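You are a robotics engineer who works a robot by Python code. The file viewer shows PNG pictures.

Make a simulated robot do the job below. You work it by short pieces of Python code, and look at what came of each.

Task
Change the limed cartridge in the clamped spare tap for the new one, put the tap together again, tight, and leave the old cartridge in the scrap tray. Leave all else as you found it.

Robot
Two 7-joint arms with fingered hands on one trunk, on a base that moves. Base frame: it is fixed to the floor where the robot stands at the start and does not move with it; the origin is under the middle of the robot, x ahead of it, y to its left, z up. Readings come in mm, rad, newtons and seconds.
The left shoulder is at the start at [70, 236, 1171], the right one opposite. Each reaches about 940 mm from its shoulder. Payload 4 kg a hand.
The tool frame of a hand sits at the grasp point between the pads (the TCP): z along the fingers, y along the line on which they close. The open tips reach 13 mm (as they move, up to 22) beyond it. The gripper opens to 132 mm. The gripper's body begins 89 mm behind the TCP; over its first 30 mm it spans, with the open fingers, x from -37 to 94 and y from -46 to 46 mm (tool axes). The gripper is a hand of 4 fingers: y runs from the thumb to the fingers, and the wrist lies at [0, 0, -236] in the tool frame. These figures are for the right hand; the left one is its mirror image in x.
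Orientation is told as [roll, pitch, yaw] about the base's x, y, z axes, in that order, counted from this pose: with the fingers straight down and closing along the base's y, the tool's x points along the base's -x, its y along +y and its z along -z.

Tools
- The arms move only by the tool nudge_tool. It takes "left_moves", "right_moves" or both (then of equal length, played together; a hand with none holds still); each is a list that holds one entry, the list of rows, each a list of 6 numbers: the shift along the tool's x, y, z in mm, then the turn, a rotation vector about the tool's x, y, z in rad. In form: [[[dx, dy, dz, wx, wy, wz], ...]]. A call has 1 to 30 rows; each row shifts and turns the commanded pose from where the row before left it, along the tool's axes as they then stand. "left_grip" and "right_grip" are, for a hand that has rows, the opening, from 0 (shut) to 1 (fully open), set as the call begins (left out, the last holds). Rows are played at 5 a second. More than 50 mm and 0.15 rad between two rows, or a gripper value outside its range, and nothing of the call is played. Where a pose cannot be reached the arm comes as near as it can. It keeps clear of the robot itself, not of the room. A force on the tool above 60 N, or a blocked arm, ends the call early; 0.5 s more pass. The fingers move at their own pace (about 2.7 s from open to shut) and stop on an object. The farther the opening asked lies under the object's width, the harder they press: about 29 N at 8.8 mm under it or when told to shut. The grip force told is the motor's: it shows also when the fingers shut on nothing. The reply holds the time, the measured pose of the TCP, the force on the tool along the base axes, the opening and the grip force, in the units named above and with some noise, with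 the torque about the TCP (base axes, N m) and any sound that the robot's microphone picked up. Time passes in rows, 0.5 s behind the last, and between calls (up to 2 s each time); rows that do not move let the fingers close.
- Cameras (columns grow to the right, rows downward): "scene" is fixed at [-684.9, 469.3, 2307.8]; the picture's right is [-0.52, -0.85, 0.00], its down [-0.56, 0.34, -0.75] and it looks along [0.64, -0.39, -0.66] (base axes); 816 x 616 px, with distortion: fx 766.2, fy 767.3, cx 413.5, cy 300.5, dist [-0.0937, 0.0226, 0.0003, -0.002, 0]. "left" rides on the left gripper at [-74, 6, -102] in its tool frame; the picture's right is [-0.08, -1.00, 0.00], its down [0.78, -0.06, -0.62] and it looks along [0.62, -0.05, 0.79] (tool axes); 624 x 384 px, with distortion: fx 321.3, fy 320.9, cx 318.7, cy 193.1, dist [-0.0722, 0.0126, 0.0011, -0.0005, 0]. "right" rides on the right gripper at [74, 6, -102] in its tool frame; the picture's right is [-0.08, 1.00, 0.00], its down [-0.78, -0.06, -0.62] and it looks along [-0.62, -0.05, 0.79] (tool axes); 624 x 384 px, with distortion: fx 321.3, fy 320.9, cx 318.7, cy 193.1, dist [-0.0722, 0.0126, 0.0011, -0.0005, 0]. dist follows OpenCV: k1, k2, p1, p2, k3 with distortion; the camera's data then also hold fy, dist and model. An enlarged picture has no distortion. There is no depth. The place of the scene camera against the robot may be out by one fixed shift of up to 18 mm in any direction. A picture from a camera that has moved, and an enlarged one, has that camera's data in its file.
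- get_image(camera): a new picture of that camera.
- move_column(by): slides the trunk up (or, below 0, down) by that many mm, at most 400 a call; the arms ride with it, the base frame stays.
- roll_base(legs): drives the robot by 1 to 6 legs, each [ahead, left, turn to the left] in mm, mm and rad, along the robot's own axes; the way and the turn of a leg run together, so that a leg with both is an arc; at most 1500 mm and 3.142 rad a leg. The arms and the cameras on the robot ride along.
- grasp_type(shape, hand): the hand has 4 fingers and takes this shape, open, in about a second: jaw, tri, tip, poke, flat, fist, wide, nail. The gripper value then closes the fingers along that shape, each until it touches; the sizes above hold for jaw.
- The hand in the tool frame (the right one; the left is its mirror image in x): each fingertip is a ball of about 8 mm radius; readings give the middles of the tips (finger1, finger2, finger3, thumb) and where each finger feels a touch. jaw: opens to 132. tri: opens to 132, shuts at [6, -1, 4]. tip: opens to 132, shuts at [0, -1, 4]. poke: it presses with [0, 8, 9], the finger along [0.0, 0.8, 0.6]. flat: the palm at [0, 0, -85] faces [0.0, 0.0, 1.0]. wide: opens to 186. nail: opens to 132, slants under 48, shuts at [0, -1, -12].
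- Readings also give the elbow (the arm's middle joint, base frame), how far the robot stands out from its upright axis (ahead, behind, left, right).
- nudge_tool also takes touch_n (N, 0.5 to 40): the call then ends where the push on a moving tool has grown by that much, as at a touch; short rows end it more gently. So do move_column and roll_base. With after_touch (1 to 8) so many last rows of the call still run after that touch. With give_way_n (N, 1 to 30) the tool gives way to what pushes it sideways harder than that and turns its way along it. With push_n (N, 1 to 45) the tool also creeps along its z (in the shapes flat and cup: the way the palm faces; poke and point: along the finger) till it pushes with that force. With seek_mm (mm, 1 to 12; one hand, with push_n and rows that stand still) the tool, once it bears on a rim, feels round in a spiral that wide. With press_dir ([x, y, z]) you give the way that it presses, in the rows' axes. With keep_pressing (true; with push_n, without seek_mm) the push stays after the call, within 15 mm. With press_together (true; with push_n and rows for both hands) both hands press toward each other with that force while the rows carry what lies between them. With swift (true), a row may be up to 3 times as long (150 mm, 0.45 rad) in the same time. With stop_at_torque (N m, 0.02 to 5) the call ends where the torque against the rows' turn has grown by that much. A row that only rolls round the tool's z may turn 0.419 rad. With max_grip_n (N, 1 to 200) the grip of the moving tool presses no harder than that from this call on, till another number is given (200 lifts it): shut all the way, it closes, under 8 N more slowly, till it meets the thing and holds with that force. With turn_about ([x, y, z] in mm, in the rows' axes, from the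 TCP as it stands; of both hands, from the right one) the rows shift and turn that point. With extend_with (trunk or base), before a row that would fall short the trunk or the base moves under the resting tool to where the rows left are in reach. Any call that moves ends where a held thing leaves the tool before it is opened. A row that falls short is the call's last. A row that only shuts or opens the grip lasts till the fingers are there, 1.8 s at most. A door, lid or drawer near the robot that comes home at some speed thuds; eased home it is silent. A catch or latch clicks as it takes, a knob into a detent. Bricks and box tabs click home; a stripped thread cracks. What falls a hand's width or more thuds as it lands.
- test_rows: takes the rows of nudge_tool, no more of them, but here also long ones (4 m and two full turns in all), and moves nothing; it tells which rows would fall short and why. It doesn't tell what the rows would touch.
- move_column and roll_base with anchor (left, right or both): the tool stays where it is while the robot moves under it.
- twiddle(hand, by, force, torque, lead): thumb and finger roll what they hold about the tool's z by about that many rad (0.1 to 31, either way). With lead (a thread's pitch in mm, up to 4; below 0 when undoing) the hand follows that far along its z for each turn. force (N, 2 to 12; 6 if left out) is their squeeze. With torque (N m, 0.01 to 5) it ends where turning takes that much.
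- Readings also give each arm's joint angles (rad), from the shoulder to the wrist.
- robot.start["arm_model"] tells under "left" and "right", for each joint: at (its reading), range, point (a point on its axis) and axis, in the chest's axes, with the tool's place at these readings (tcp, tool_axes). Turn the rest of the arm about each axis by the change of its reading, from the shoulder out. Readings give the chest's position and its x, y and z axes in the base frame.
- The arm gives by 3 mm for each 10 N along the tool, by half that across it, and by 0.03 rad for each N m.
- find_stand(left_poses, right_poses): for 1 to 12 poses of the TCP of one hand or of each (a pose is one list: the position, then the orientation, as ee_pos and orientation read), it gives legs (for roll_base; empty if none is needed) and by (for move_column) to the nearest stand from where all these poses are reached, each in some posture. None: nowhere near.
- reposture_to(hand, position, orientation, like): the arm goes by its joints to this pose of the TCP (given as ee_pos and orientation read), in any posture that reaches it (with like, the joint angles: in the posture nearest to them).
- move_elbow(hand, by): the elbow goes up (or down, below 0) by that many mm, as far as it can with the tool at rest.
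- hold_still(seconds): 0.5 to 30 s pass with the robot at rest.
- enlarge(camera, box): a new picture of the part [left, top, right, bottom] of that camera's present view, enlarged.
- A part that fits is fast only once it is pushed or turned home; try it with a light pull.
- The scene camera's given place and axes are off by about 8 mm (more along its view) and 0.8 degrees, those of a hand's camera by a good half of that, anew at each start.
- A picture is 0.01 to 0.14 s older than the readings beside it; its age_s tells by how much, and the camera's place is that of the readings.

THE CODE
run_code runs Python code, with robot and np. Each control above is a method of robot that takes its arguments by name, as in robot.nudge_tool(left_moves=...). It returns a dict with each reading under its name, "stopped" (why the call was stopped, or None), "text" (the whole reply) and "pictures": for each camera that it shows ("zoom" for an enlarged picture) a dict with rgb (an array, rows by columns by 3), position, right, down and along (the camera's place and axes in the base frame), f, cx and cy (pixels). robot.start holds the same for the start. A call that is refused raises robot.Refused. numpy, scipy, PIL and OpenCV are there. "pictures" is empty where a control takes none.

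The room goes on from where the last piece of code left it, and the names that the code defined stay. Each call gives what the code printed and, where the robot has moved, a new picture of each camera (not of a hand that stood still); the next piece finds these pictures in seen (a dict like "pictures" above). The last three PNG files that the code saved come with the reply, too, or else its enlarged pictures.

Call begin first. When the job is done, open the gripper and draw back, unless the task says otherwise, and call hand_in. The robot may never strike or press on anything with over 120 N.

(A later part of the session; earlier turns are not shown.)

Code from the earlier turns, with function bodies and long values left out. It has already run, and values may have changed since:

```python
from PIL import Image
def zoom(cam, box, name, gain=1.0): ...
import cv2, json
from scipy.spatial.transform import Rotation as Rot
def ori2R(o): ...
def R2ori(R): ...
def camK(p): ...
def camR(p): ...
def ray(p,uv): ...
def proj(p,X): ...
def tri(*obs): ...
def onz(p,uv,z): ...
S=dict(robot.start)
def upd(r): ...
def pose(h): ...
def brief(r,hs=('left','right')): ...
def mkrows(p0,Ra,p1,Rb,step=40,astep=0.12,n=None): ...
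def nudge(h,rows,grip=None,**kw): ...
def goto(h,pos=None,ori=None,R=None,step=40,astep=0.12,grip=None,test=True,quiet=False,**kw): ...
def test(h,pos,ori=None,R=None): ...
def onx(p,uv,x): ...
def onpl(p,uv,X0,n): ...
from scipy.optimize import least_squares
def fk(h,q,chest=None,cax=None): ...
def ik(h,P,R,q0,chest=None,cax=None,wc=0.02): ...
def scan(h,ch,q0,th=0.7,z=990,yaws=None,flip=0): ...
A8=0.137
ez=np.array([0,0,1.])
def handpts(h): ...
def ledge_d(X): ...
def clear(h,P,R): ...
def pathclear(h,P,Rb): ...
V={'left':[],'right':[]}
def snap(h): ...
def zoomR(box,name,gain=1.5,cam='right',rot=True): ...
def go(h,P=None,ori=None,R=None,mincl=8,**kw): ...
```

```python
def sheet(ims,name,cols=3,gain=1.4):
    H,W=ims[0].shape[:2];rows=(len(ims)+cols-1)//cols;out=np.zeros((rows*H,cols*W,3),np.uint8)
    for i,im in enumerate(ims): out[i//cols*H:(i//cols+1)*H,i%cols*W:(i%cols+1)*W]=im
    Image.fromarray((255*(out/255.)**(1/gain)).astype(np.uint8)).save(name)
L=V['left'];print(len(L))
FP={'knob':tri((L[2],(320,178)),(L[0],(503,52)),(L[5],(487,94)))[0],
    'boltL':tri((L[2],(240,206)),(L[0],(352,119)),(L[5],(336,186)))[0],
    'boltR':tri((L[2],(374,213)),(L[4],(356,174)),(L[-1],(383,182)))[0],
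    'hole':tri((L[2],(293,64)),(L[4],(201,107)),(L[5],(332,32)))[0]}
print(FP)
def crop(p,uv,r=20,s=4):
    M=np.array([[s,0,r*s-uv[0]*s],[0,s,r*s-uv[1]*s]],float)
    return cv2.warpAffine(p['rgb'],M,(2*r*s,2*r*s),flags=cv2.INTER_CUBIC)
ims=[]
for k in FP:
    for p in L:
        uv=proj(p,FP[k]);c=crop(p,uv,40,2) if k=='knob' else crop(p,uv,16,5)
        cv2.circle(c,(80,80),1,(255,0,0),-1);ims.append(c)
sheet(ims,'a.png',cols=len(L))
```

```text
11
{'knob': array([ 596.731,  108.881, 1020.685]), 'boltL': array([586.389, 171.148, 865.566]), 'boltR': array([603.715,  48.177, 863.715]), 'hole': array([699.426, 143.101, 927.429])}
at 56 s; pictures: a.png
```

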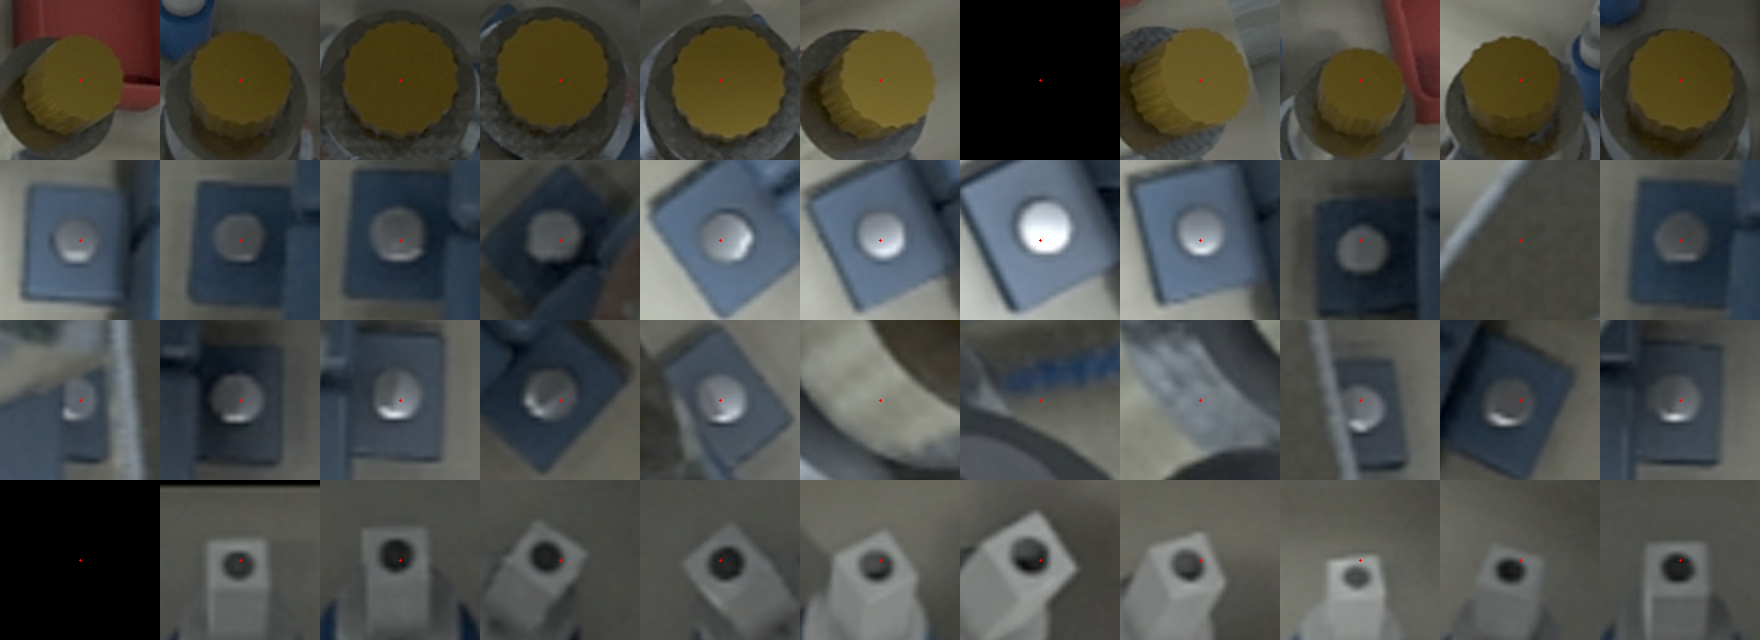

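```python
picks={'knob':{0:(81,77),1:(81,75),2:(81,79),3:(72,72),4:(88,83),5:(87,76),7:(84,74),8:(81,82),9:(72,77),10:(80,78)},
'boltL':{0:(76,80),1:(79,78),2:(77,74),3:(73,74),4:(86,77),5:(81,75),6:(85,67),7:(80,70),8:(81,89),10:(81,77)},
'boltR':{1:(78,78),2:(75,74),3:(71,73),4:(82,78),8:(81,89),9:(68,82),10:(76,78)},
'hole':{1:(79,85),2:(76,75),3:(66,76),4:(87,83),5:(76,84),6:(69,75),7:(67,84),8:(76,97),9:(71,90),10:(78,87)}}
OBS=[]
for k,d in picks.items():
    s=2 if k=='knob' else 5
    for i,xy in d.items(): OBS.append(('left',i,k,proj(L[i],FP[k])+(np.array(xy)-80)/s))
def corr(p,c):
    Rc=camR(p);U,_,Vt=np.linalg.svd(Rc);Rc=U@Vt
    q=dict(p);q['position']=np.array(p['position'])+Rc@c[:3];Rn=Rc@Rot.from_rotvec(c[3:]).as_matrix()
    q['right'],q['down'],q['along']=Rn.T;return q
def BA(OBS,FP,hands=('left',),pvn=(0.3,0.001)):
    ks=list(FP);views=sorted({(h,i) for h,i,_,_ in OBS});nh=len(hands)
    def un(x): return {h:x[6*j:6*j+6] for j,h in enumerate(hands)},{k:x[6*nh+3*j:6*nh+3*j+3] for j,k in enumerate(ks)},{v:x[6*nh+3*len(ks)+6*j:6*nh+3*len(ks)+6*j+6] for j,v in enumerate(views)}
    def f(x):
        C,X,D=un(x);cams={v:corr(V[v[0]][v[1]],C[v[0]]+D[v]) for v in views}
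        r=[(proj(cams[(h,i)],X[k])-uv)/0.4 for h,i,k,uv in OBS]
        r+=[np.r_[C[h][:3]/4,C[h][3:]/0.008] for h in hands]+[np.r_[D[v][:3]/pvn[0],D[v][3:]/pvn[1]] for v in views]
        return np.concatenate(r)
    x0=np.r_[np.zeros(6*nh),np.concatenate([FP[k] for k in ks]),np.zeros(6*len(views))]
    s=least_squares(f,x0,x_scale='jac');cov=np.linalg.inv(s.jac.T@s.jac);sd=np.sqrt(np.diag(cov))
    C,X,D=un(s.x);sC,sX,_=un(sd)
    print('rms px',np.sqrt(np.mean(s.fun[:2*len(OBS)]**2))*0.4,'chi2',2*s.cost,'n',2*len(OBS))
    for h in hands:print(h,C[h][:3],C[h][3:]*1000,'sd',sC[h][:3],sC[h][3:]*1000)
    for k in ks:print(k,X[k],sX[k])
    return C,X,s
C,X,s=BA(OBS,FP)
for p in L:
    P,R_=p['tcp'];print(R_.T@(p['position']-P),R_.T@p['along'])
```

```text
rms px 0.2544628491739951 chi2 53.54717669239017 n 74
left [-2.602  3.419  6.354] [0.655 7.558 5.925] sd [0.466 0.538 1.518] [1.953 1.617 2.204]
knob [ 593.762  109.565 1016.198] [0.337 0.343 1.516]
boltL [584.843 170.958 858.28 ] [0.463 0.453 1.702]
boltR [601.325  48.327 856.94 ] [0.515 0.514 2.036]
hole [698.672 143.074 916.949] [0.403 0.412 1.666]
[ -73.935    6.548 -102.814] [ 0.614 -0.048  0.788]
[ -75.276    6.751 -101.658] [ 0.614 -0.05   0.788]
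[ -76.117    6.517 -101.494] [ 0.614 -0.046  0.788]
[ -74.463    4.614 -101.58 ] [ 0.615 -0.048  0.787]
[ -73.607    7.522 -101.837] [ 0.615 -0.049  0.787]
[ -73.732    6.877 -101.416] [ 0.615 -0.047  0.787]
[ -75.535    6.972 -101.089] [ 0.614 -0.051  0.788]
[-73.411   5.834 -99.392] [ 0.615 -0.049  0.787]
[ -73.368    6.195 -101.633] [ 0.614 -0.05   0.788]
[ -75.802    6.776 -100.86 ] [ 0.616 -0.046  0.786]
[ -73.645    6.561 -100.148] [ 0.615 -0.048  0.787]
at 56 s; pictures: none, as the robot has not moved
```

```python
CAL={'left':C['left'].copy(),'right':np.zeros(6)};FP=dict(X)
go('left',[520,200,1050],[0,-0.8,A8-0.2],quiet=True)
go('right',[600,-70,1000],[0,-0.4,1.45],quiet=True,mincl=15);snap('right')
go('right',[500,-40,1040],[0,-0.3,0.9],quiet=True,mincl=15);snap('right')
go('right',[640,-60,980],[0,-0.7,1.8],quiet=True,mincl=15);snap('right')
go('right',[610,-90,985],[0,-0.8,1.57+A8],quiet=True,mincl=15);snap('right')
Rv=V['right'];ims=[]
for k in FP:
    for p in Rv:
        uv=proj(p,FP[k]);c=crop(p,uv,20,5)
        cv2.circle(c,(100,100),1,(255,0,0),-1);ims.append(c)
sheet(ims,'a.png',cols=len(Rv))
```

```text
Traceback (most recent call last):
  File "code30", line 4, in <module>
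    go('right',[600,-70,1000],[0,-0.4,1.45],quiet=True,mincl=15);snap('right')
    ~~^^^^^^^^^^^^^^^^^^^^^^^^^^^^^^^^^^^^^^^^^^^^^^^^^^^^^^^^^^
  File "code27", line 6, in go
    if c.min()<min(mincl,min(clear(h,p0,Ra))-1): raise RuntimeError('clearance %s'%c)
                                                 ^^^^^^^^^^^^^^^^^^^^^^^^^^^^^^^^^^^^
RuntimeError: clearance [ 10 162 132]
at 58 s; pictures: scene, left
```

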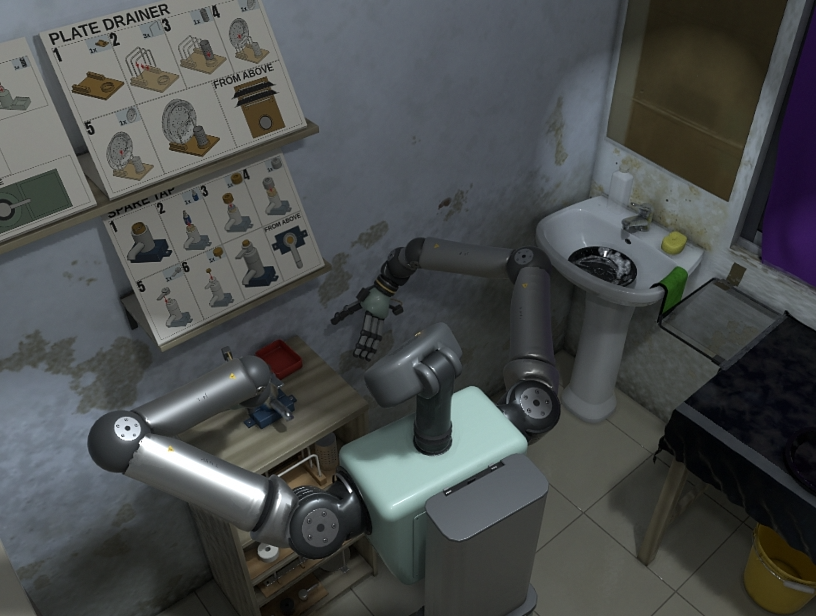

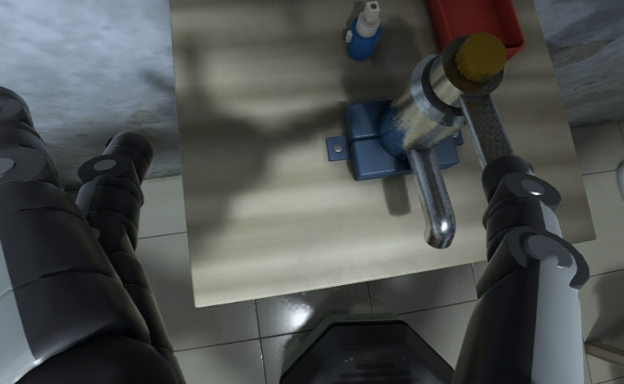

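```python
go('right',[540,-70,1010],[0,-0.45,1.25],quiet=True,mincl=15);snap('right')
go('right',[500,-30,1020],[0,-0.45,0.9],quiet=True,mincl=15);snap('right')
go('right',[540,-70,990],[0,-0.7,1.3],quiet=True,mincl=15);snap('right')
go('right',[650,-60,980],[0,-0.75,1.8],quiet=True,mincl=15);snap('right')
go('right',[615,-100,985],[0,-0.8,1.57+A8],quiet=True,mincl=15);snap('right')
Rv=V['right'];ims=[]
for k in FP:
    for p in Rv:
        uv=proj(p,FP[k]);c=crop(p,uv,20,5)
        cv2.circle(c,(100,100),1,(255,0,0),-1);ims.append(c)
sheet(ims,'a.png',cols=len(Rv))
```

```text
at 65 s; pictures: scene, right, a.png
```

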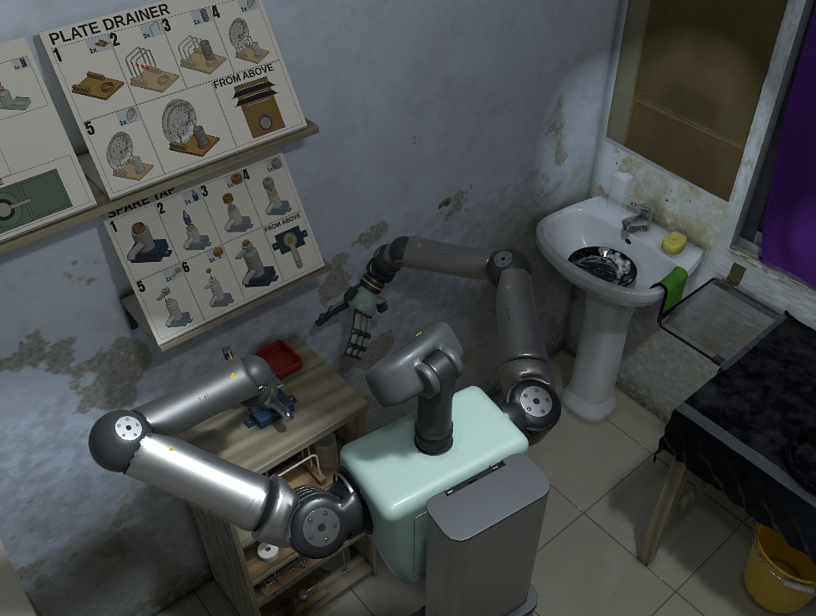

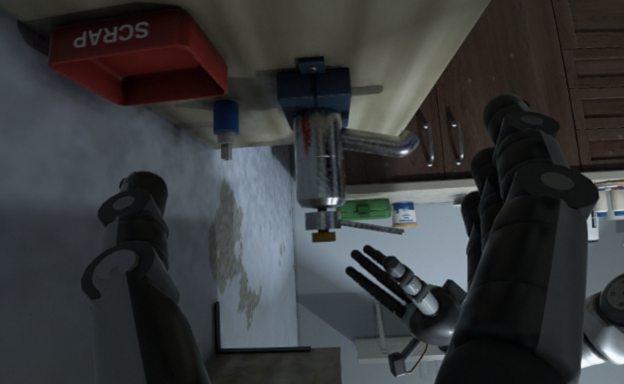

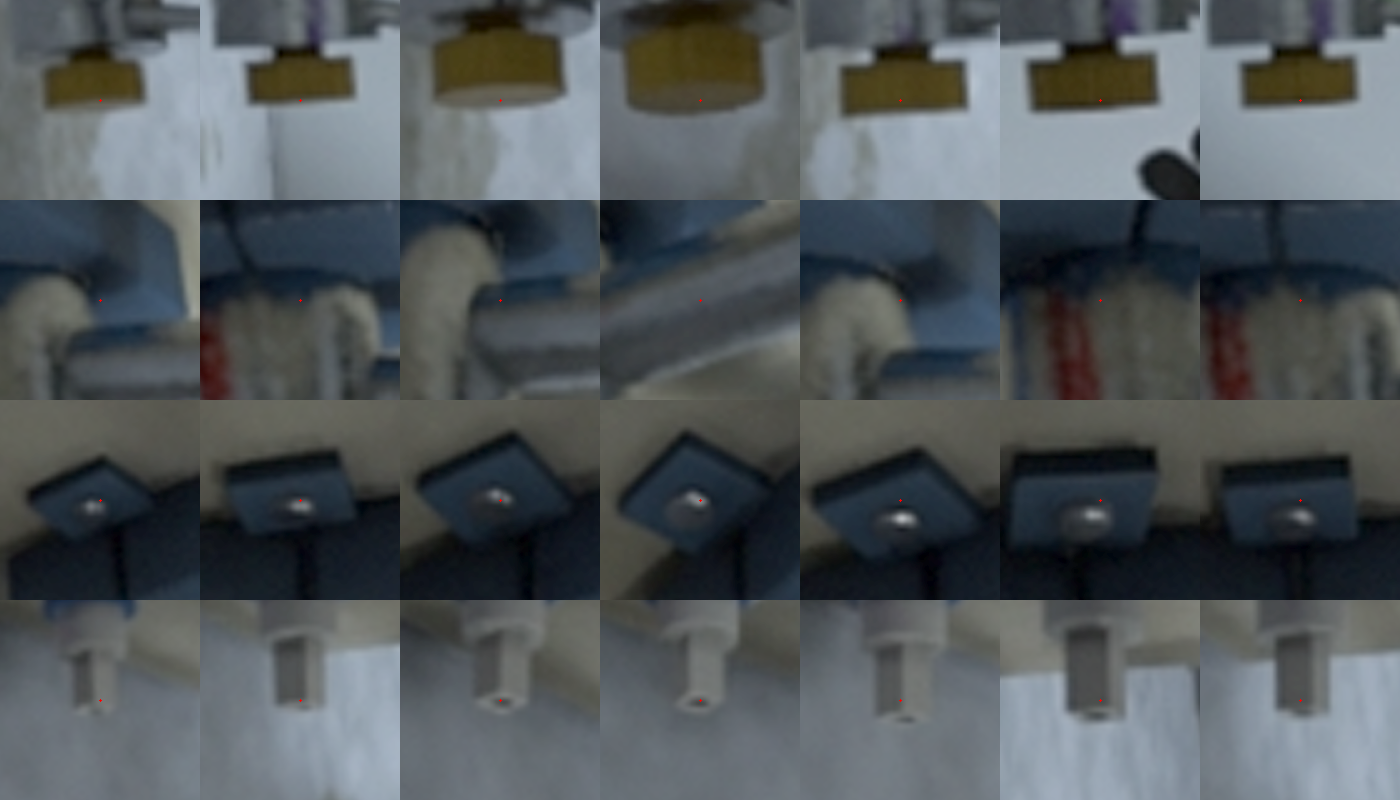

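```python
pk={'knob':[(96,106),(102,100),(100,97),(96,97),(105,111),(95,106),(100,103)],
'boltR':[(91,111),(95,111),(91,103),(88,109),(95,126),(86,124),(92,123)],
'hole':[(95,111),(101,106),(101,101),(99,102),(103,119),(96,114),(103,112)]}
OBS2=list(OBS)
for k,d in pk.items():
    for i,xy in enumerate(d): OBS2.append(('right',i,k,proj(Rv[i],FP[k])+(np.array(xy)-100)/5))
C,X,s=BA(OBS2,FP,('left','right'),pvn=(0.4,0.0015))
CAL={h:C[h].copy() for h in C};FP=dict(X)
for i in range(3):
    r=upd(robot.hold_still(seconds=0.5));print(r['left_ee_pos'],r['left_orientation'],r['right_ee_pos'],r['right_orientation'])
for i in range(3):
    p=robot.get_image(camera='right')['pictures']['right'];print(p['position'],p['along'])
z1=corr(zoomR([270,185,420,260],'a.png',1.7),np.zeros(6))
z2=corr(zoomR([200,90,440,235],'b.png',1.7),np.zeros(6))
```

```text
rms px 0.23277854774372939 chi2 83.10429225817047 n 116
left [-2.437  3.177  3.314] [0.268 8.493 6.713] sd [0.511 0.594 1.467] [2.002 1.695 2.38 ]
right [ 1.743  1.869 -4.322] [ 1.776 -2.237 10.891] sd [1.178 1.849 1.359] [3.774 3.192 2.276]
knob [ 593.489  109.314 1019.181] [0.41  0.384 1.459]
boltL [584.584 170.631 861.018] [0.555 0.513 1.681]
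boltR [600.872  47.912 860.402] [0.557 0.486 1.631]
hole [698.529 142.671 919.697] [0.482 0.472 1.592]
[520.7, 199.8, 1050.0] [0.001, -0.798, -0.062] [615.8, -100.6, 986.8] [-0.01, -0.792, 1.716]
[521.0, 199.9, 1049.8] [-0.001, -0.796, -0.061] [616.0, -100.3, 986.7] [-0.01, -0.792, 1.716]
[521.0, 200.0, 1049.8] [-0.001, -0.796, -0.061] [616.0, -100.2, 986.6] [-0.01, -0.792, 1.716]
[ 626.6 -222.5 1005.2] [-0.089  0.989 -0.115]
[ 626.6 -222.5 1005.2] [-0.089  0.989 -0.115]
[ 626.6 -222.5 1005.2] [-0.089  0.989 -0.115]
at 66 s; pictures: scene, a.png, b.png
```

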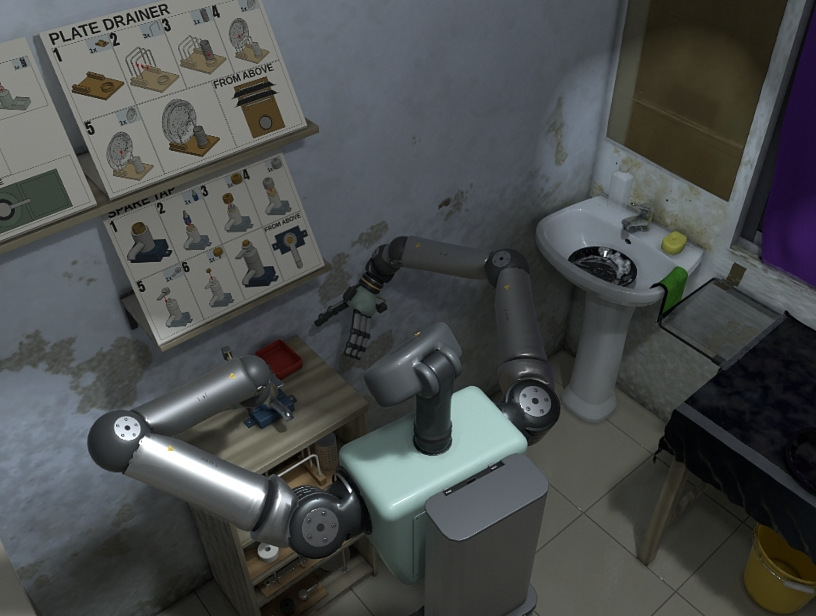

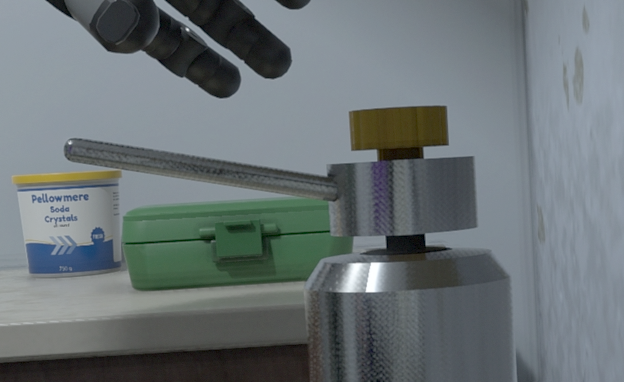

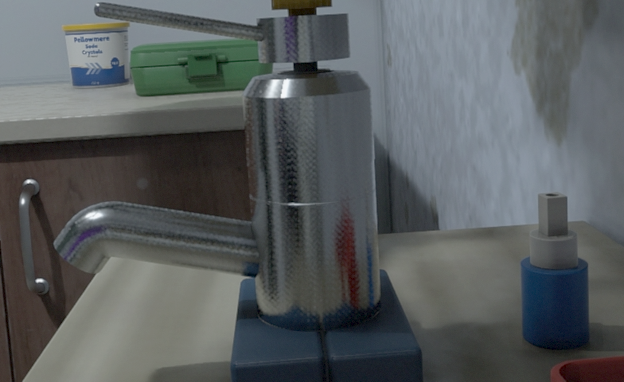

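```python
def zm(cam,box,name,gain=1.6,rot=None):
    if rot is None: rot=(cam=='right')
    p=robot.enlarge(camera=cam,box=[int(round(b)) for b in box])['pictures']['zoom'];im=(255*(p['rgb']/255.)**(1/gain)).astype(np.uint8)
    p=corr(p,CAL[cam]) if cam in CAL else dict(p)
    if rot:
        im=im[::-1,::-1];H,W=im.shape[:2]
        p['right']=-np.array(p['right']);p['down']=-np.array(p['down']);p['cx']=W-1-p['cx'];p['cy']=H-1-p['cy'];p['rgb']=p['rgb'][::-1,::-1]
    if name: Image.fromarray(im).save(name)
    return p
def zat(cam,X,half,name,gain=1.6):
    p=corr(robot.get_image(camera=cam)['pictures'][cam],CAL[cam]);uv=proj(p,X)
    d=(np.array(X)-p['position'])@p['along'];hv=max(32,half*p['f']/d);hu=hv*624/384
    u=np.clip(uv[0],hu,624-hu);v=np.clip(uv[1],hv,384-hv)
    return zm(cam,[u-hu,v-hv,u+hu,v+hv],name,gain)
AX=np.array([593.6,109.4,0.])
def side(p,uv,X0=None):
    X0=AX if X0 is None else np.array(X0,float)
    n=X0-p['position'];n[2]=0;n/=np.linalg.norm(n);X=onpl(p,uv,X0,n)
    return np.array([(X-X0)@np.cross(n,ez),X[2]]).round(1)
z1=zm('right',[270,185,420,260],None);z2=zm('right',[200,90,440,235],None)
for nm,uv in [('knob TL',(349,110)),('knob TR',(447,106)),('knob BL',(351,149)),('knob BR',(448,145)),('hub TL',(328,163)),('hub TR',(474,157)),('hub BR',(477,229)),('hub BL',(331,235)),('stem L',(386,245)),('stem R',(425,245)),('cover top L',(321,259)),('cover top R',(490,252)),('cover shoulder L',(305,286)),('cover shoulder R',(511,277)),('lever tip',(66,149)),('lever root',(330,187))]: print(nm,side(z1,uv))
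for nm,uv in [('seam L',(250,198)),('seam R',(376,194)),('body base L',(258,315)),('R',(381,308)),('spout top',(105,202)),('spout tip',(54,245))]: print(nm,side(z2,uv))
CN=np.array([698.6,142.8,0])
for nm,uv in [('stem TL',(538,195)),('stem TR',(567,195)),('collar TL',(529,235)),('collar TR',(577,234)),('body TL',(521,262)),('body TR',(588,261)),('body BL',(524,339)),('body BR',(589,338))]: print(nm,side(z2,uv,CN))
```

```text
knob TL [ -13.1 1020.4]
knob TR [  11.6 1019.9]
knob BL [ -13.2 1010.6]
knob BR [  11.3 1010.2]
hub TL [ -19.3 1007.4]
hub TR [  17.7 1006.8]
hub BR [ 17.5 988.5]
hub BL [-19.7 989.2]
stem L [ -5.9 985.9]
stem R [  4.  985.3]
cover top L [-22.7 983.3]
cover top R [ 20.5 982.5]
cover shoulder L [-27.2 976.6]
cover shoulder R [ 25.5 975.8]
lever tip [ -84.9 1014.8]
lever root [ -19.2 1001.4]
seam L [-27.3 932.5]
seam R [ 25.6 931. ]
body base L [-27.3 881.5]
R [ 25.2 881.3]
spout top [-87.9 934.6]
spout tip [-110.9  917.5]
stem TL [ -7.2 920.2]
stem TR [  5.4 920.3]
collar TL [-11.6 901.5]
collar TR [  9.3 902.4]
body TL [-15.6 888.7]
body TR [ 13.7 890. ]
body BL [-15.3 851.7]
body BR [ 13.5 853.8]
at 66 s; pictures: 103_zoom.png, 104_zoom.png
```

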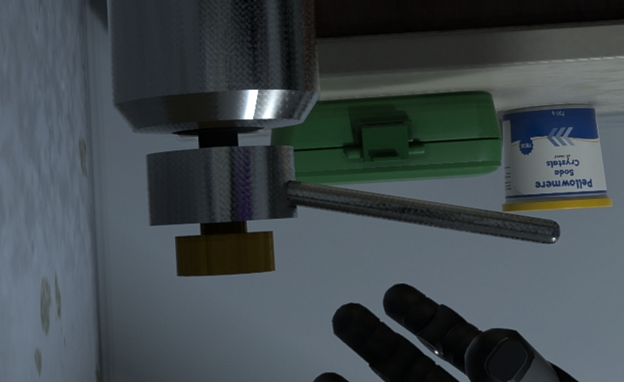

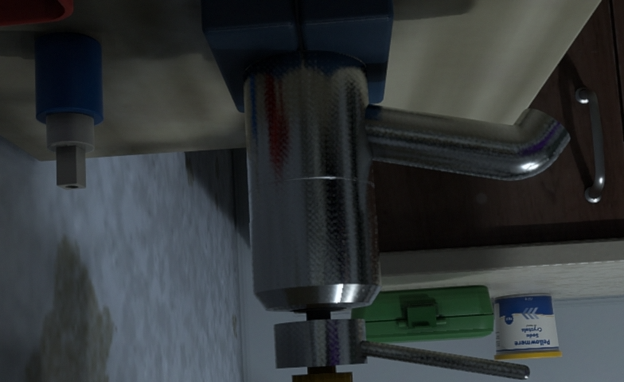

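```python
def still(h,n=1,grip=None,**kw): return nudge(h,[[0,0,0,0,0,0]]*n,grip,**kw)
def tips(h):
    P,R_=pose(h);return np.array(S[h+'_fingertips'])@R_.T+P
TH=0.8
go('left',[560,106,1040],[0,-TH,A8],quiet=True)
r=still('left',2,grip=36/132);print(r['text'])
go('left',[590,109,1034],[0,-TH,A8])
print(tips('left'))
z1=zat('right',[590,109,1030],35,'a.png')
```

```text
t: 70.3
left_ee_pos: [558.1, 106.7, 1040.1]
left_orientation: [0.004, -0.805, 0.129]
left_force: [-0.3, -1.1, -0.5]
left_mean force: [-0.08, -0.11, -0.07]
left_ft_torque: [0.01, -0.01, -0.04]
left_width: 35.6
left_grasp_force: 0.1
left_shape: tip
left_fingertips: [[-22.9, 97.5, -7.3], [0.2, 24.7, 5.3], [23.0, 98.6, -8.0], [-0.6, -27.8, 2.8]]
left_joint angles: [2.316, 0.342, -2.068, 2.138, -1.251, -0.298, -1.278]
left_elbow: [296.2, 325.5, 1390.3]
right_ee_pos: [615.8, -100.6, 986.5]
right_orientation: [-0.01, -0.795, 1.717]
right_force: [-0.3, 0.0, 0.2]
right_mean force: [0.09, 0.05, 0.1]
right_ft_torque: [-0.03, 0.04, 0.01]
right_width: 131.9
right_grasp_force: 0.2
right_shape: jaw
right_fingertips: [[23.6, 73.7, 5.2], [0.0, 73.9, 5.6], [-23.3, 74.0, 5.0], [0.1, -75.7, 4.1]]
right_joint angles: [1.936, 0.572, -2.149, 1.278, -0.571, 0.988, -0.548]
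right_elbow: [330.1, -401.2, 1267.2]
left joints allow a turn about the tool's z of: [1.745, -4.189]
trunk travel left (down, up): [-651.0, 289.0]
robot x, y, heading: [-31.1, -1.5, -0.001]
stands out: [733.0, 288.0, 399.0, 486.0]
chest position: [-26.8, -0.8, 1172.3]
chest axes: [[1.0, -0.0027, -0.004], [0.0027, 1.0, 0.0005], [0.004, -0.0005, 1.0]]
t 71.7 stopped: None
  left [ 591.2  107.8 1032.8] [-0.007 -0.798  0.14 ] F [0.3, 0.2, 0.2] T [0.0, 0.03, -0.02] w 35.2 g 0.1
   left joints allow a turn about the tool's z of : [1.745, -4.363]
[[ 586.309  208.369 1055.544]
 [ 590.857  134.374 1028.398]
 [ 555.288  202.979 1021.562]
 [ 596.896   81.315 1030.625]]
at 72 s; pictures: scene, left, a.png
```

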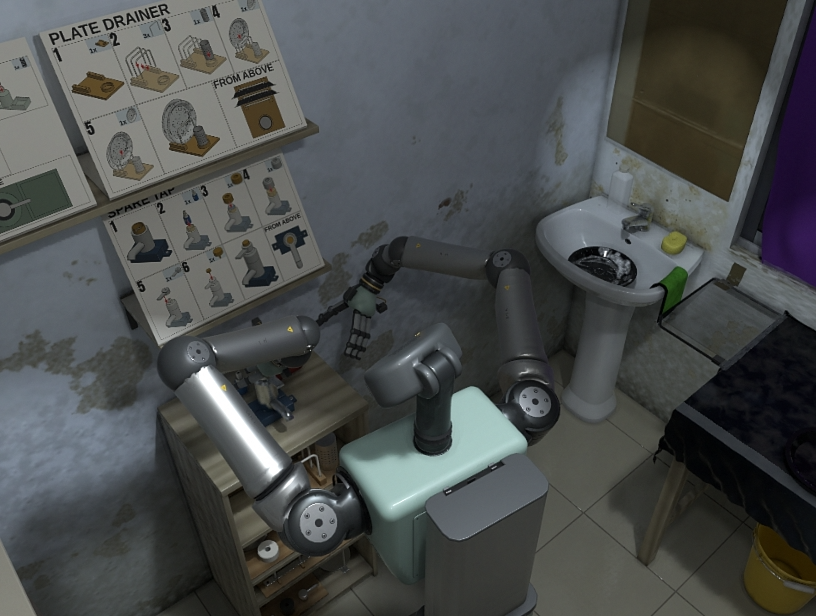

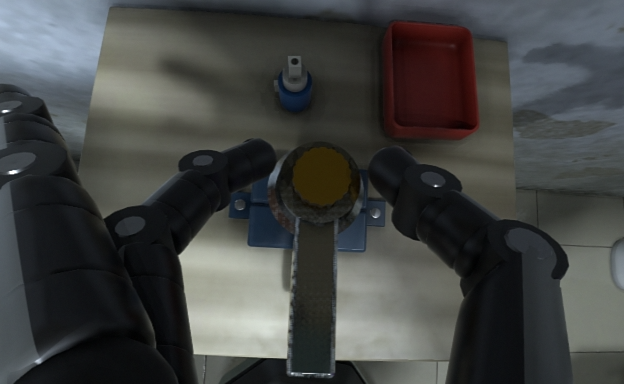

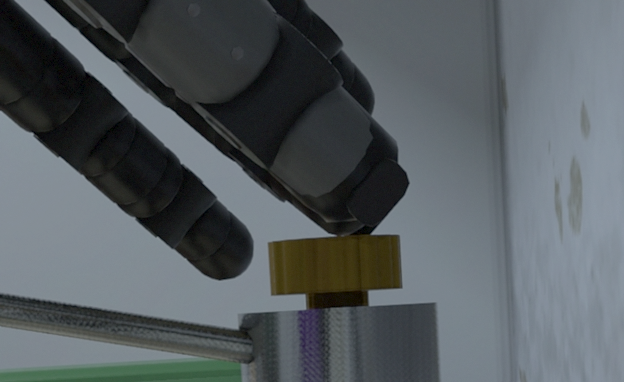

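```python
def overlay(p,pts,name,rad=None,gain=1.6):
    im=np.ascontiguousarray((255*(p['rgb']/255.)**(1/gain)).astype(np.uint8))
    for i,X in enumerate(pts):
        uv=proj(p,X);c=(int(round(uv[0]*16)),int(round(uv[1]*16)))
        cv2.circle(im,c,24,(255,0,0),-1,cv2.LINE_AA,4)
        if rad and rad[i]: cv2.circle(im,c,int(16*rad[i]*p['f']/((X-p['position'])@p['along'])),(0,255,0),1,cv2.LINE_AA,4)
    Image.fromarray(im).save(name)
upd(robot.hold_still(seconds=0.5))
z1=zat('right',[590,109,1030],35,None);overlay(z1,list(tips('left'))+[np.array([593.6,109.4,1020])],'a.png',[8,8,8,8,0])
z2=zat('left',[593.6,109.4,1025],30,None);overlay(z2,list(tips('left'))+[np.array([593.6,109.4,1020])],'b.png',[8,8,8,8,0])
def wmove(h,d,n=1,**kw):
    P,R_=pose(h);v=R_.T@np.array(d,float)/n
    return nudge(h,[[float(v[0]),float(v[1]),float(v[2]),0,0,0]]*n,**kw)
print(pose('left')[0])
for d in ([0,0,1],[0,0,1],[0,0,1],[0,0,-1],[0,0,-1],[0,1,0],[0,1,0],[0,-1,0],[0,-1,0],[1,0,0],[-1,0,0]):
    r=wmove('left',d);print(d,r['left_ee_pos'],r['left_orientation'])
```

```text
[ 591.4  107.7 1032.8]
[0, 0, 1] [591.7, 109.0, 1033.3] [-0.007, -0.798, 0.14]
[0, 0, 1] [591.4, 107.0, 1032.8] [-0.007, -0.798, 0.14]
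[0, 0, 1] [592.1, 108.1, 1034.9] [-0.007, -0.798, 0.14]
[0, 0, -1] [591.3, 107.3, 1034.1] [-0.007, -0.798, 0.14]
[0, 0, -1] [591.3, 108.1, 1031.7] [-0.007, -0.798, 0.14]
[0, 1, 0] [592.2, 109.0, 1031.9] [-0.006, -0.798, 0.14]
[0, 1, 0] [591.0, 108.6, 1034.9] [-0.007, -0.798, 0.14]
[0, -1, 0] [592.3, 109.7, 1032.2] [-0.007, -0.798, 0.14]
[0, -1, 0] [591.7, 108.4, 1033.6] [-0.007, -0.798, 0.14]
[1, 0, 0] [592.7, 107.1, 1033.4] [-0.007, -0.798, 0.14]
[-1, 0, 0] [591.4, 107.6, 1033.6] [-0.007, -0.798, 0.142]
at 78 s; pictures: scene, a.png, b.png
```

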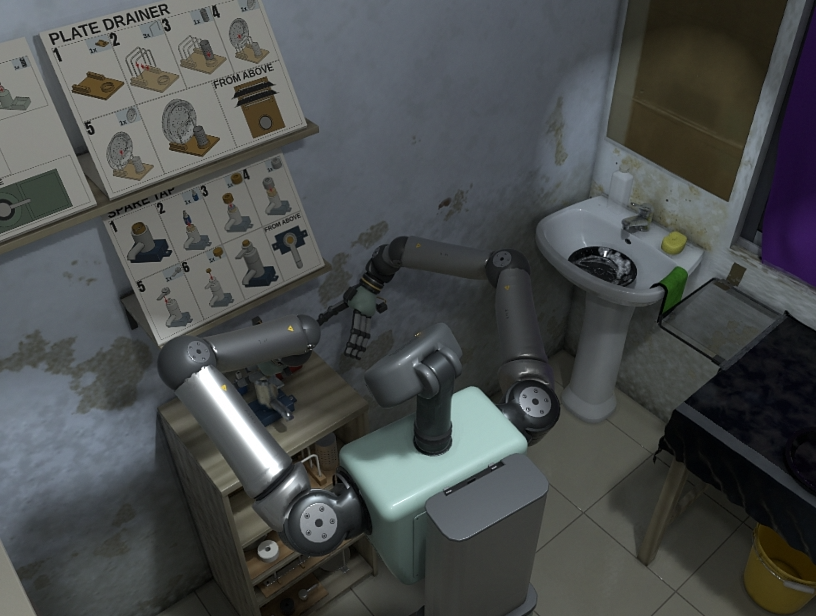

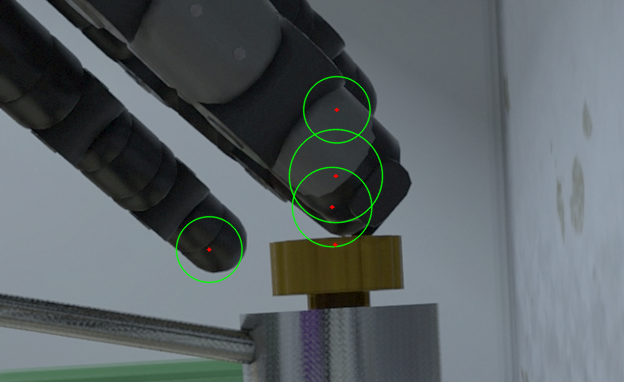

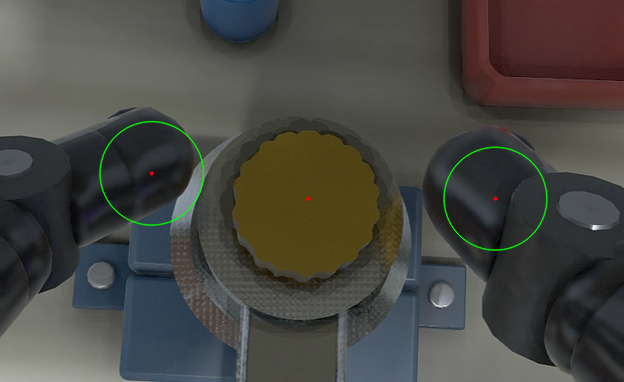

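```python
A=[];B=[];F=[]
for i in range(8):
    r=upd(robot.hold_still(seconds=0.5));A.append(r['left_ee_pos']+r['left_orientation']);F.append(r['left_force']+r['left_ft_torque'])
    p=robot.get_image(camera='left')['pictures']['left'];P,R_=pose('left');B.append(np.r_[p['position'],R_.T@(p['position']-P)])
print(np.array(A));print(np.array(B));print(np.array(F));print(r['text'])
```

```text
[[ 591.4    107.5   1033.6     -0.007   -0.798    0.14 ]
 [ 591.4    107.5   1033.6     -0.007   -0.798    0.14 ]
 [ 591.4    107.5   1033.6     -0.007   -0.798    0.14 ]
 [ 591.4    107.5   1033.6     -0.007   -0.798    0.14 ]
 [ 591.4    107.5   1033.6     -0.007   -0.798    0.14 ]
 [ 591.4    107.5   1033.6     -0.007   -0.798    0.14 ]
 [ 591.4    107.5   1033.6     -0.007   -0.798    0.14 ]
 [ 591.4    107.5   1033.6     -0.007   -0.798    0.14 ]]
[[ 569.4    112.3   1158.4    -74.611    7.107 -102.298]
 [ 569.4    112.2   1158.4    -74.601    7.008 -102.307]
 [ 569.4    112.2   1158.4    -74.601    7.008 -102.307]
 [ 569.4    112.3   1158.4    -74.611    7.107 -102.298]
 [ 569.4    112.3   1158.4    -74.611    7.107 -102.298]
 [ 569.4    112.3   1158.4    -74.611    7.107 -102.298]
 [ 569.4    112.3   1158.4    -74.611    7.107 -102.298]
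 [ 569.4    112.3   1158.4    -74.611    7.107 -102.298]]
[[-0.3  -0.3  -0.3   0.    0.02  0.  ]
 [ 0.9  -0.9  -0.6   0.   -0.04  0.  ]
 [-0.4   0.   -0.8  -0.01  0.01  0.01]
 [ 0.1   0.   -0.2  -0.01  0.03  0.03]
 [ 0.5   0.2  -0.9   0.    0.   -0.05]
 [-0.5   0.   -0.3   0.02  0.01 -0.01]
 [-0.1   0.7   0.   -0.03  0.    0.  ]
 [-0.2   0.2  -0.2   0.03  0.03  0.01]]
t: 82.0
left_ee_pos: [591.4, 107.5, 1033.6]
left_orientation: [-0.007, -0.798, 0.14]
left_force: [-0.2, 0.2, -0.2]
left_mean force: [0.18, 0.17, 0.36]
left_ft_torque: [0.03, 0.03, 0.01]
left_width: 35.2
left_grasp_force: 0.2
left_shape: tip
left_fingertips: [[-22.7, 100.2, -10.0], [0.8, 26.4, 5.3], [22.8, 100.0, -10.3], [0.2, -27.0, 3.1]]
left_joint angles: [2.281, 0.339, -2.096, 2.023, -1.197, -0.3, -1.379]
left_elbow: [307.8, 325.9, 1376.8]
right_ee_pos: [615.8, -100.6, 986.6]
right_orientation: [-0.01, -0.795, 1.717]
right_force: [0.6, -0.6, -0.4]
right_mean force: [-0.02, 0.0, 0.09]
right_ft_torque: [-0.01, -0.01, -0.03]
right_width: 131.9
right_grasp_force: 0.1
right_shape: jaw
right_fingertips: [[23.6, 73.7, 5.2], [0.0, 73.9, 5.6], [-23.3, 74.0, 5.0], [0.1, -75.7, 4.1]]
right_joint angles: [1.939, 0.572, -2.149, 1.278, -0.572, 0.99, -0.546]
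right_elbow: [331.7, -403.7, 1266.3]
trunk travel left (down, up): [-651.0, 289.0]
robot x, y, heading: [-31.1, -1.5, -0.001]
stands out: [733.0, 288.0, 398.0, 486.0]
chest position: [-26.2, -0.4, 1170.0]
chest axes: [[1.0, -0.0027, -0.0041], [0.0027, 1.0, 0.0005], [0.0041, -0.0005, 1.0]]
at 82 s; pictures: scene
```

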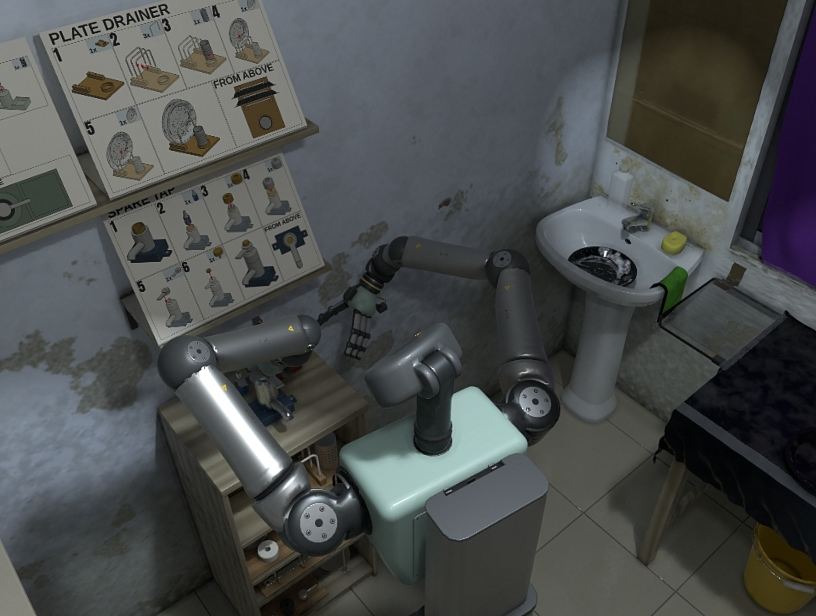

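```python
CMD={h:pose(h) for h in('left','right')}
LOG=[]
def apply_rows(h,rows,about=None):
    P,R_=CMD[h];P=P.copy();a=np.zeros(3) if about is None else np.array(about,float)
    for w in rows:
        Q=P+R_@a+R_@np.array(w[:3]);R_=R_@Rot.from_rotvec(w[3:]).as_matrix();P=Q-R_@a
    CMD[h]=(P,R_)
def nudge(h,rows,grip=None,**kw):
    a={h+'_moves':[rows]}
    if grip is not None: a[h+'_grip']=float(grip)
    r=upd(robot.nudge_tool(**a,**kw))
    apply_rows(h,rows,kw.get('turn_about'))
    LOG.append((h,CMD[h],pose(h),r))
    return r
def err(h):
    P,R_=pose(h);return np.r_[P-CMD[h][0],1000*Rot.from_matrix(R_@CMD[h][1].T).as_rotvec()].round(1)
def sync(h): CMD[h]=pose(h)
PC=np.array([0,-0.6,4.2])   # pinch centre in the tool frame
def HR(psi,th=None): return ori2R([0,-(TH if th is None else th),psi])
def pinch(h='left',cmd=True):
    P,R_=CMD[h] if cmd else pose(h);return P+R_@PC
def path_rows(h,poses):
    P,R_=CMD[h];rows=[]
    for Pn,Rn in poses:
        rows.append([float(x) for x in np.r_[R_.T@(Pn-P),Rot.from_matrix(R_.T@Rn).as_rotvec()]]);P,R_=Pn,Rn
    return rows
def line(h,Q,Rb=None,step=40,astep=0.12,n=None,pc=None):
    pc=PC if pc is None else np.array(pc,float)
    P,Ra=CMD[h];Q0=P+Ra@pc;Rb=Ra if Rb is None else Rb;Q=Q0 if Q is None else np.array(Q,float)
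    rv=Rot.from_matrix(Rb@Ra.T).as_rotvec()
    if n is None:n=max(1,int(np.ceil(max(np.linalg.norm(Q-Q0)/step,np.linalg.norm(rv)/astep)-1e-6)))
    out=[]
    for i in range(1,n+1):
        Ri=Rot.from_rotvec(rv*i/n).as_matrix()@Ra;out.append((Q0+(Q-Q0)*i/n-Ri@pc,Ri))
    return out
def odd(r): return {k:v for k,v in r.items() if k not in robot.start and 'joints allow' not in k and 'mean force' not in k}
def mv(Q=None,Rb=None,h='left',step=40,astep=0.12,n=None,grip=None,mincl=6,pc=None,show=True,tail=0,**kw):
    ps=line(h,Q,Rb,step,astep,n,pc);c=np.array([clear(h,*p) for p in ps]).min()
    if c<min(mincl,min(clear(h,*CMD[h]))-1): raise RuntimeError('clearance %s'%c)
    rows=path_rows(h,ps)+[[0,0,0,0,0,0]]*tail
    for i in range(0,len(rows),30):
        r=nudge(h,rows[i:i+30],grip,**kw)
        if r['stopped'] or any('out of reach' in k for k in r): break
    if show or r['stopped']: st(r,h)
    if any('out of reach' in k for k in r): raise RuntimeError('fell short '+str(odd(r)))
    return r
def st(r,h='left'):
    print('t%.0f'%r['t'],'pinch',pinch(h,False).round(1),'yaw %.3f'%r[h+'_orientation'][2],'err',err(h),'F',r.get(h+'_mean force',r[h+'_force']),'T',r[h+'_ft_torque'],'w',r[h+'_width'],'g',r[h+'_grasp_force'],r['stopped'] or '',odd(r) or '')
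KN=np.array([593.6,109.4,1031.])
for y in (0,-0.75,0,0.8,0,-0.75,0.8,0):
    mv(KN,HR(A8+y),astep=0.14)
    print(S['left_joint angles'])
```

```text
t82 pinch [ 594.2  109.9 1032. ] yaw 0.134 err [ 0.6  0.5  1.   3.6 -0.5  0.6] F [0.3, -0.7, -0.3] T [0.0, -0.01, -0.03] w 35.2 g 0.1  
[2.285, 0.339, -2.098, 2.03, -1.203, -0.304, -1.377]
t84 pinch [ 593.2  110.7 1031.3] yaw -0.617 err [-0.4  1.3  0.3  2.8 -2.  -0.4] F [0.5, -0.7, -0.1] T [0.0, -0.03, 0.01] w 35.2 g 0.1  
[2.251, 0.82, -2.168, 2.065, -0.634, -0.108, -2.512]
t86 pinch [ 593.8  109.5 1031. ] yaw 0.139 err [ 0.2  0.1 -0.  -0.3  2.   2. ] F [-0.1, 0.2, -0.2] T [-0.01, 0.01, 0.0] w 35.2 g 0.2  
[2.285, 0.34, -2.098, 2.025, -1.203, -0.298, -1.377]
t88 pinch [ 594.7  108.8 1031.4] yaw 0.941 err [ 1.1 -0.6  0.4  4.1  0.5  6.9] F [-0.1, 0.9, 0.5] T [0.01, 0.04, 0.02] w 35.2 g 0.1  
[2.313, -0.237, -2.353, 1.487, -1.401, 0.311, -0.805]
t89 pinch [ 593.9  110.6 1030.9] yaw 0.140 err [ 0.3  1.2 -0.1  0.8 -0.9  3.7] F [0.2, 1.0, -0.1] T [-0.03, -0.06, -0.03] w 35.2 g 0.0  
[2.386, 0.272, -2.232, 2.04, -1.07, -0.255, -1.337]
t91 pinch [ 594.1  110.5 1031.5] yaw -0.613 err [ 0.5  1.1  0.5  8.  -3.2  8.6] F [0.3, -0.4, 1.0] T [0.03, -0.01, -0.01] w 35.2 g 0.1  
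[2.262, 0.812, -2.178, 2.065, -0.63, -0.113, -2.498]
t94 pinch [ 595.   111.  1031.6] yaw 0.937 err [1.4 1.6 0.6 0.8 1.1 1.4] F [-0.3, 0.0, 0.1] T [-0.03, -0.08, -0.02] w 35.2 g 0.1  
[2.299, -0.227, -2.339, 1.482, -1.417, 0.29, -0.813]
t96 pinch [ 594.4  111.4 1031.8] yaw 0.130 err [0.8 1.9 0.8 9.1 0.2 2.3] F [0.0, -0.1, -0.6] T [-0.02, 0.0, -0.05] w 35.2 g 0.2  
[2.393, 0.258, -2.246, 2.039, -1.058, -0.251, -1.333]
at 96 s; pictures: scene, left
```

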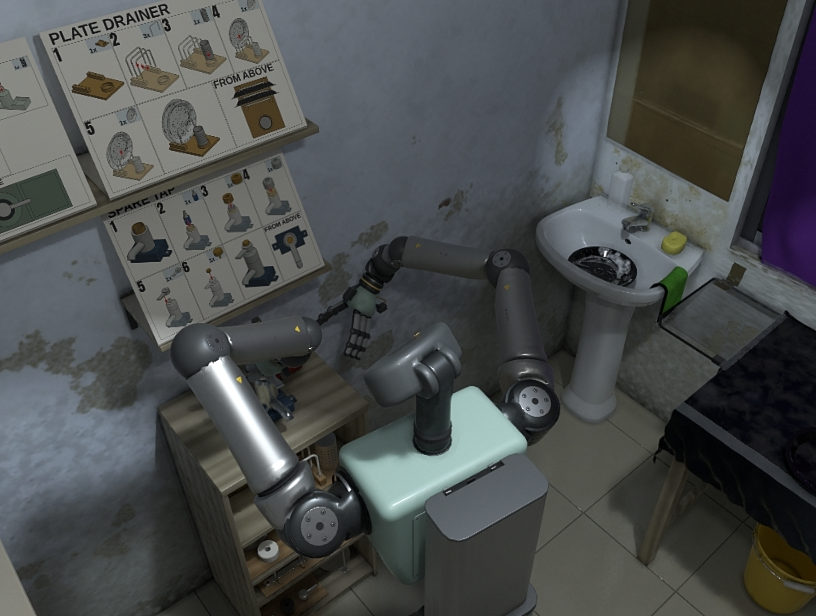

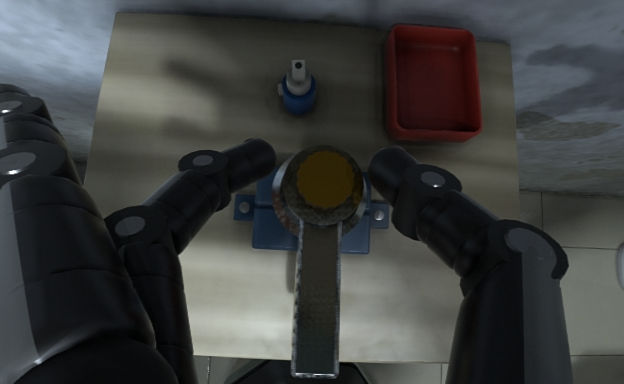

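```python
def rebias(h,n=8):
    E=[np.r_[m[0]-c[0],Rot.from_matrix(m[1]@c[1].T).as_rotvec()] for hh,c,m,_ in LOG if hh==h][-n:];e=np.mean(E,0)
    CMD[h]=(CMD[h][0]+e[:3],Rot.from_rotvec(e[3:]).as_matrix()@CMD[h][1]);print('bias',e[:3].round(2),(e[3:]*1000).round(1));LOG.clear()
rebias('left')
mv([593.6,109.4,1018],HR(A8),step=5)
z1=zat('right',[593.6,109.4,1012],30,None);overlay(z1,list(tips('left'))+[np.array([593.6,109.4,1020])],'a.png',[8,8,8,9,0])
z2=zat('left',[593.6,109.4,1018],25,None);overlay(z2,list(tips('left'))+[np.array([593.6,109.4,1020])],'b.png',[8,8,8,9,0])
```

```text
bias [0.54 0.88 0.41] [ 3.6 -0.4  3.1]
t97 pinch [ 595.9  109.  1017.5] yaw 0.142 err [ 2.3 -0.4 -0.5 -4.  -1.6  0.7] F [-0.1, 0.2, 0.1] T [0.01, -0.03, 0.01] w 35.2 g 0.1
at 97 s; pictures: scene, left, a.png, b.png
```

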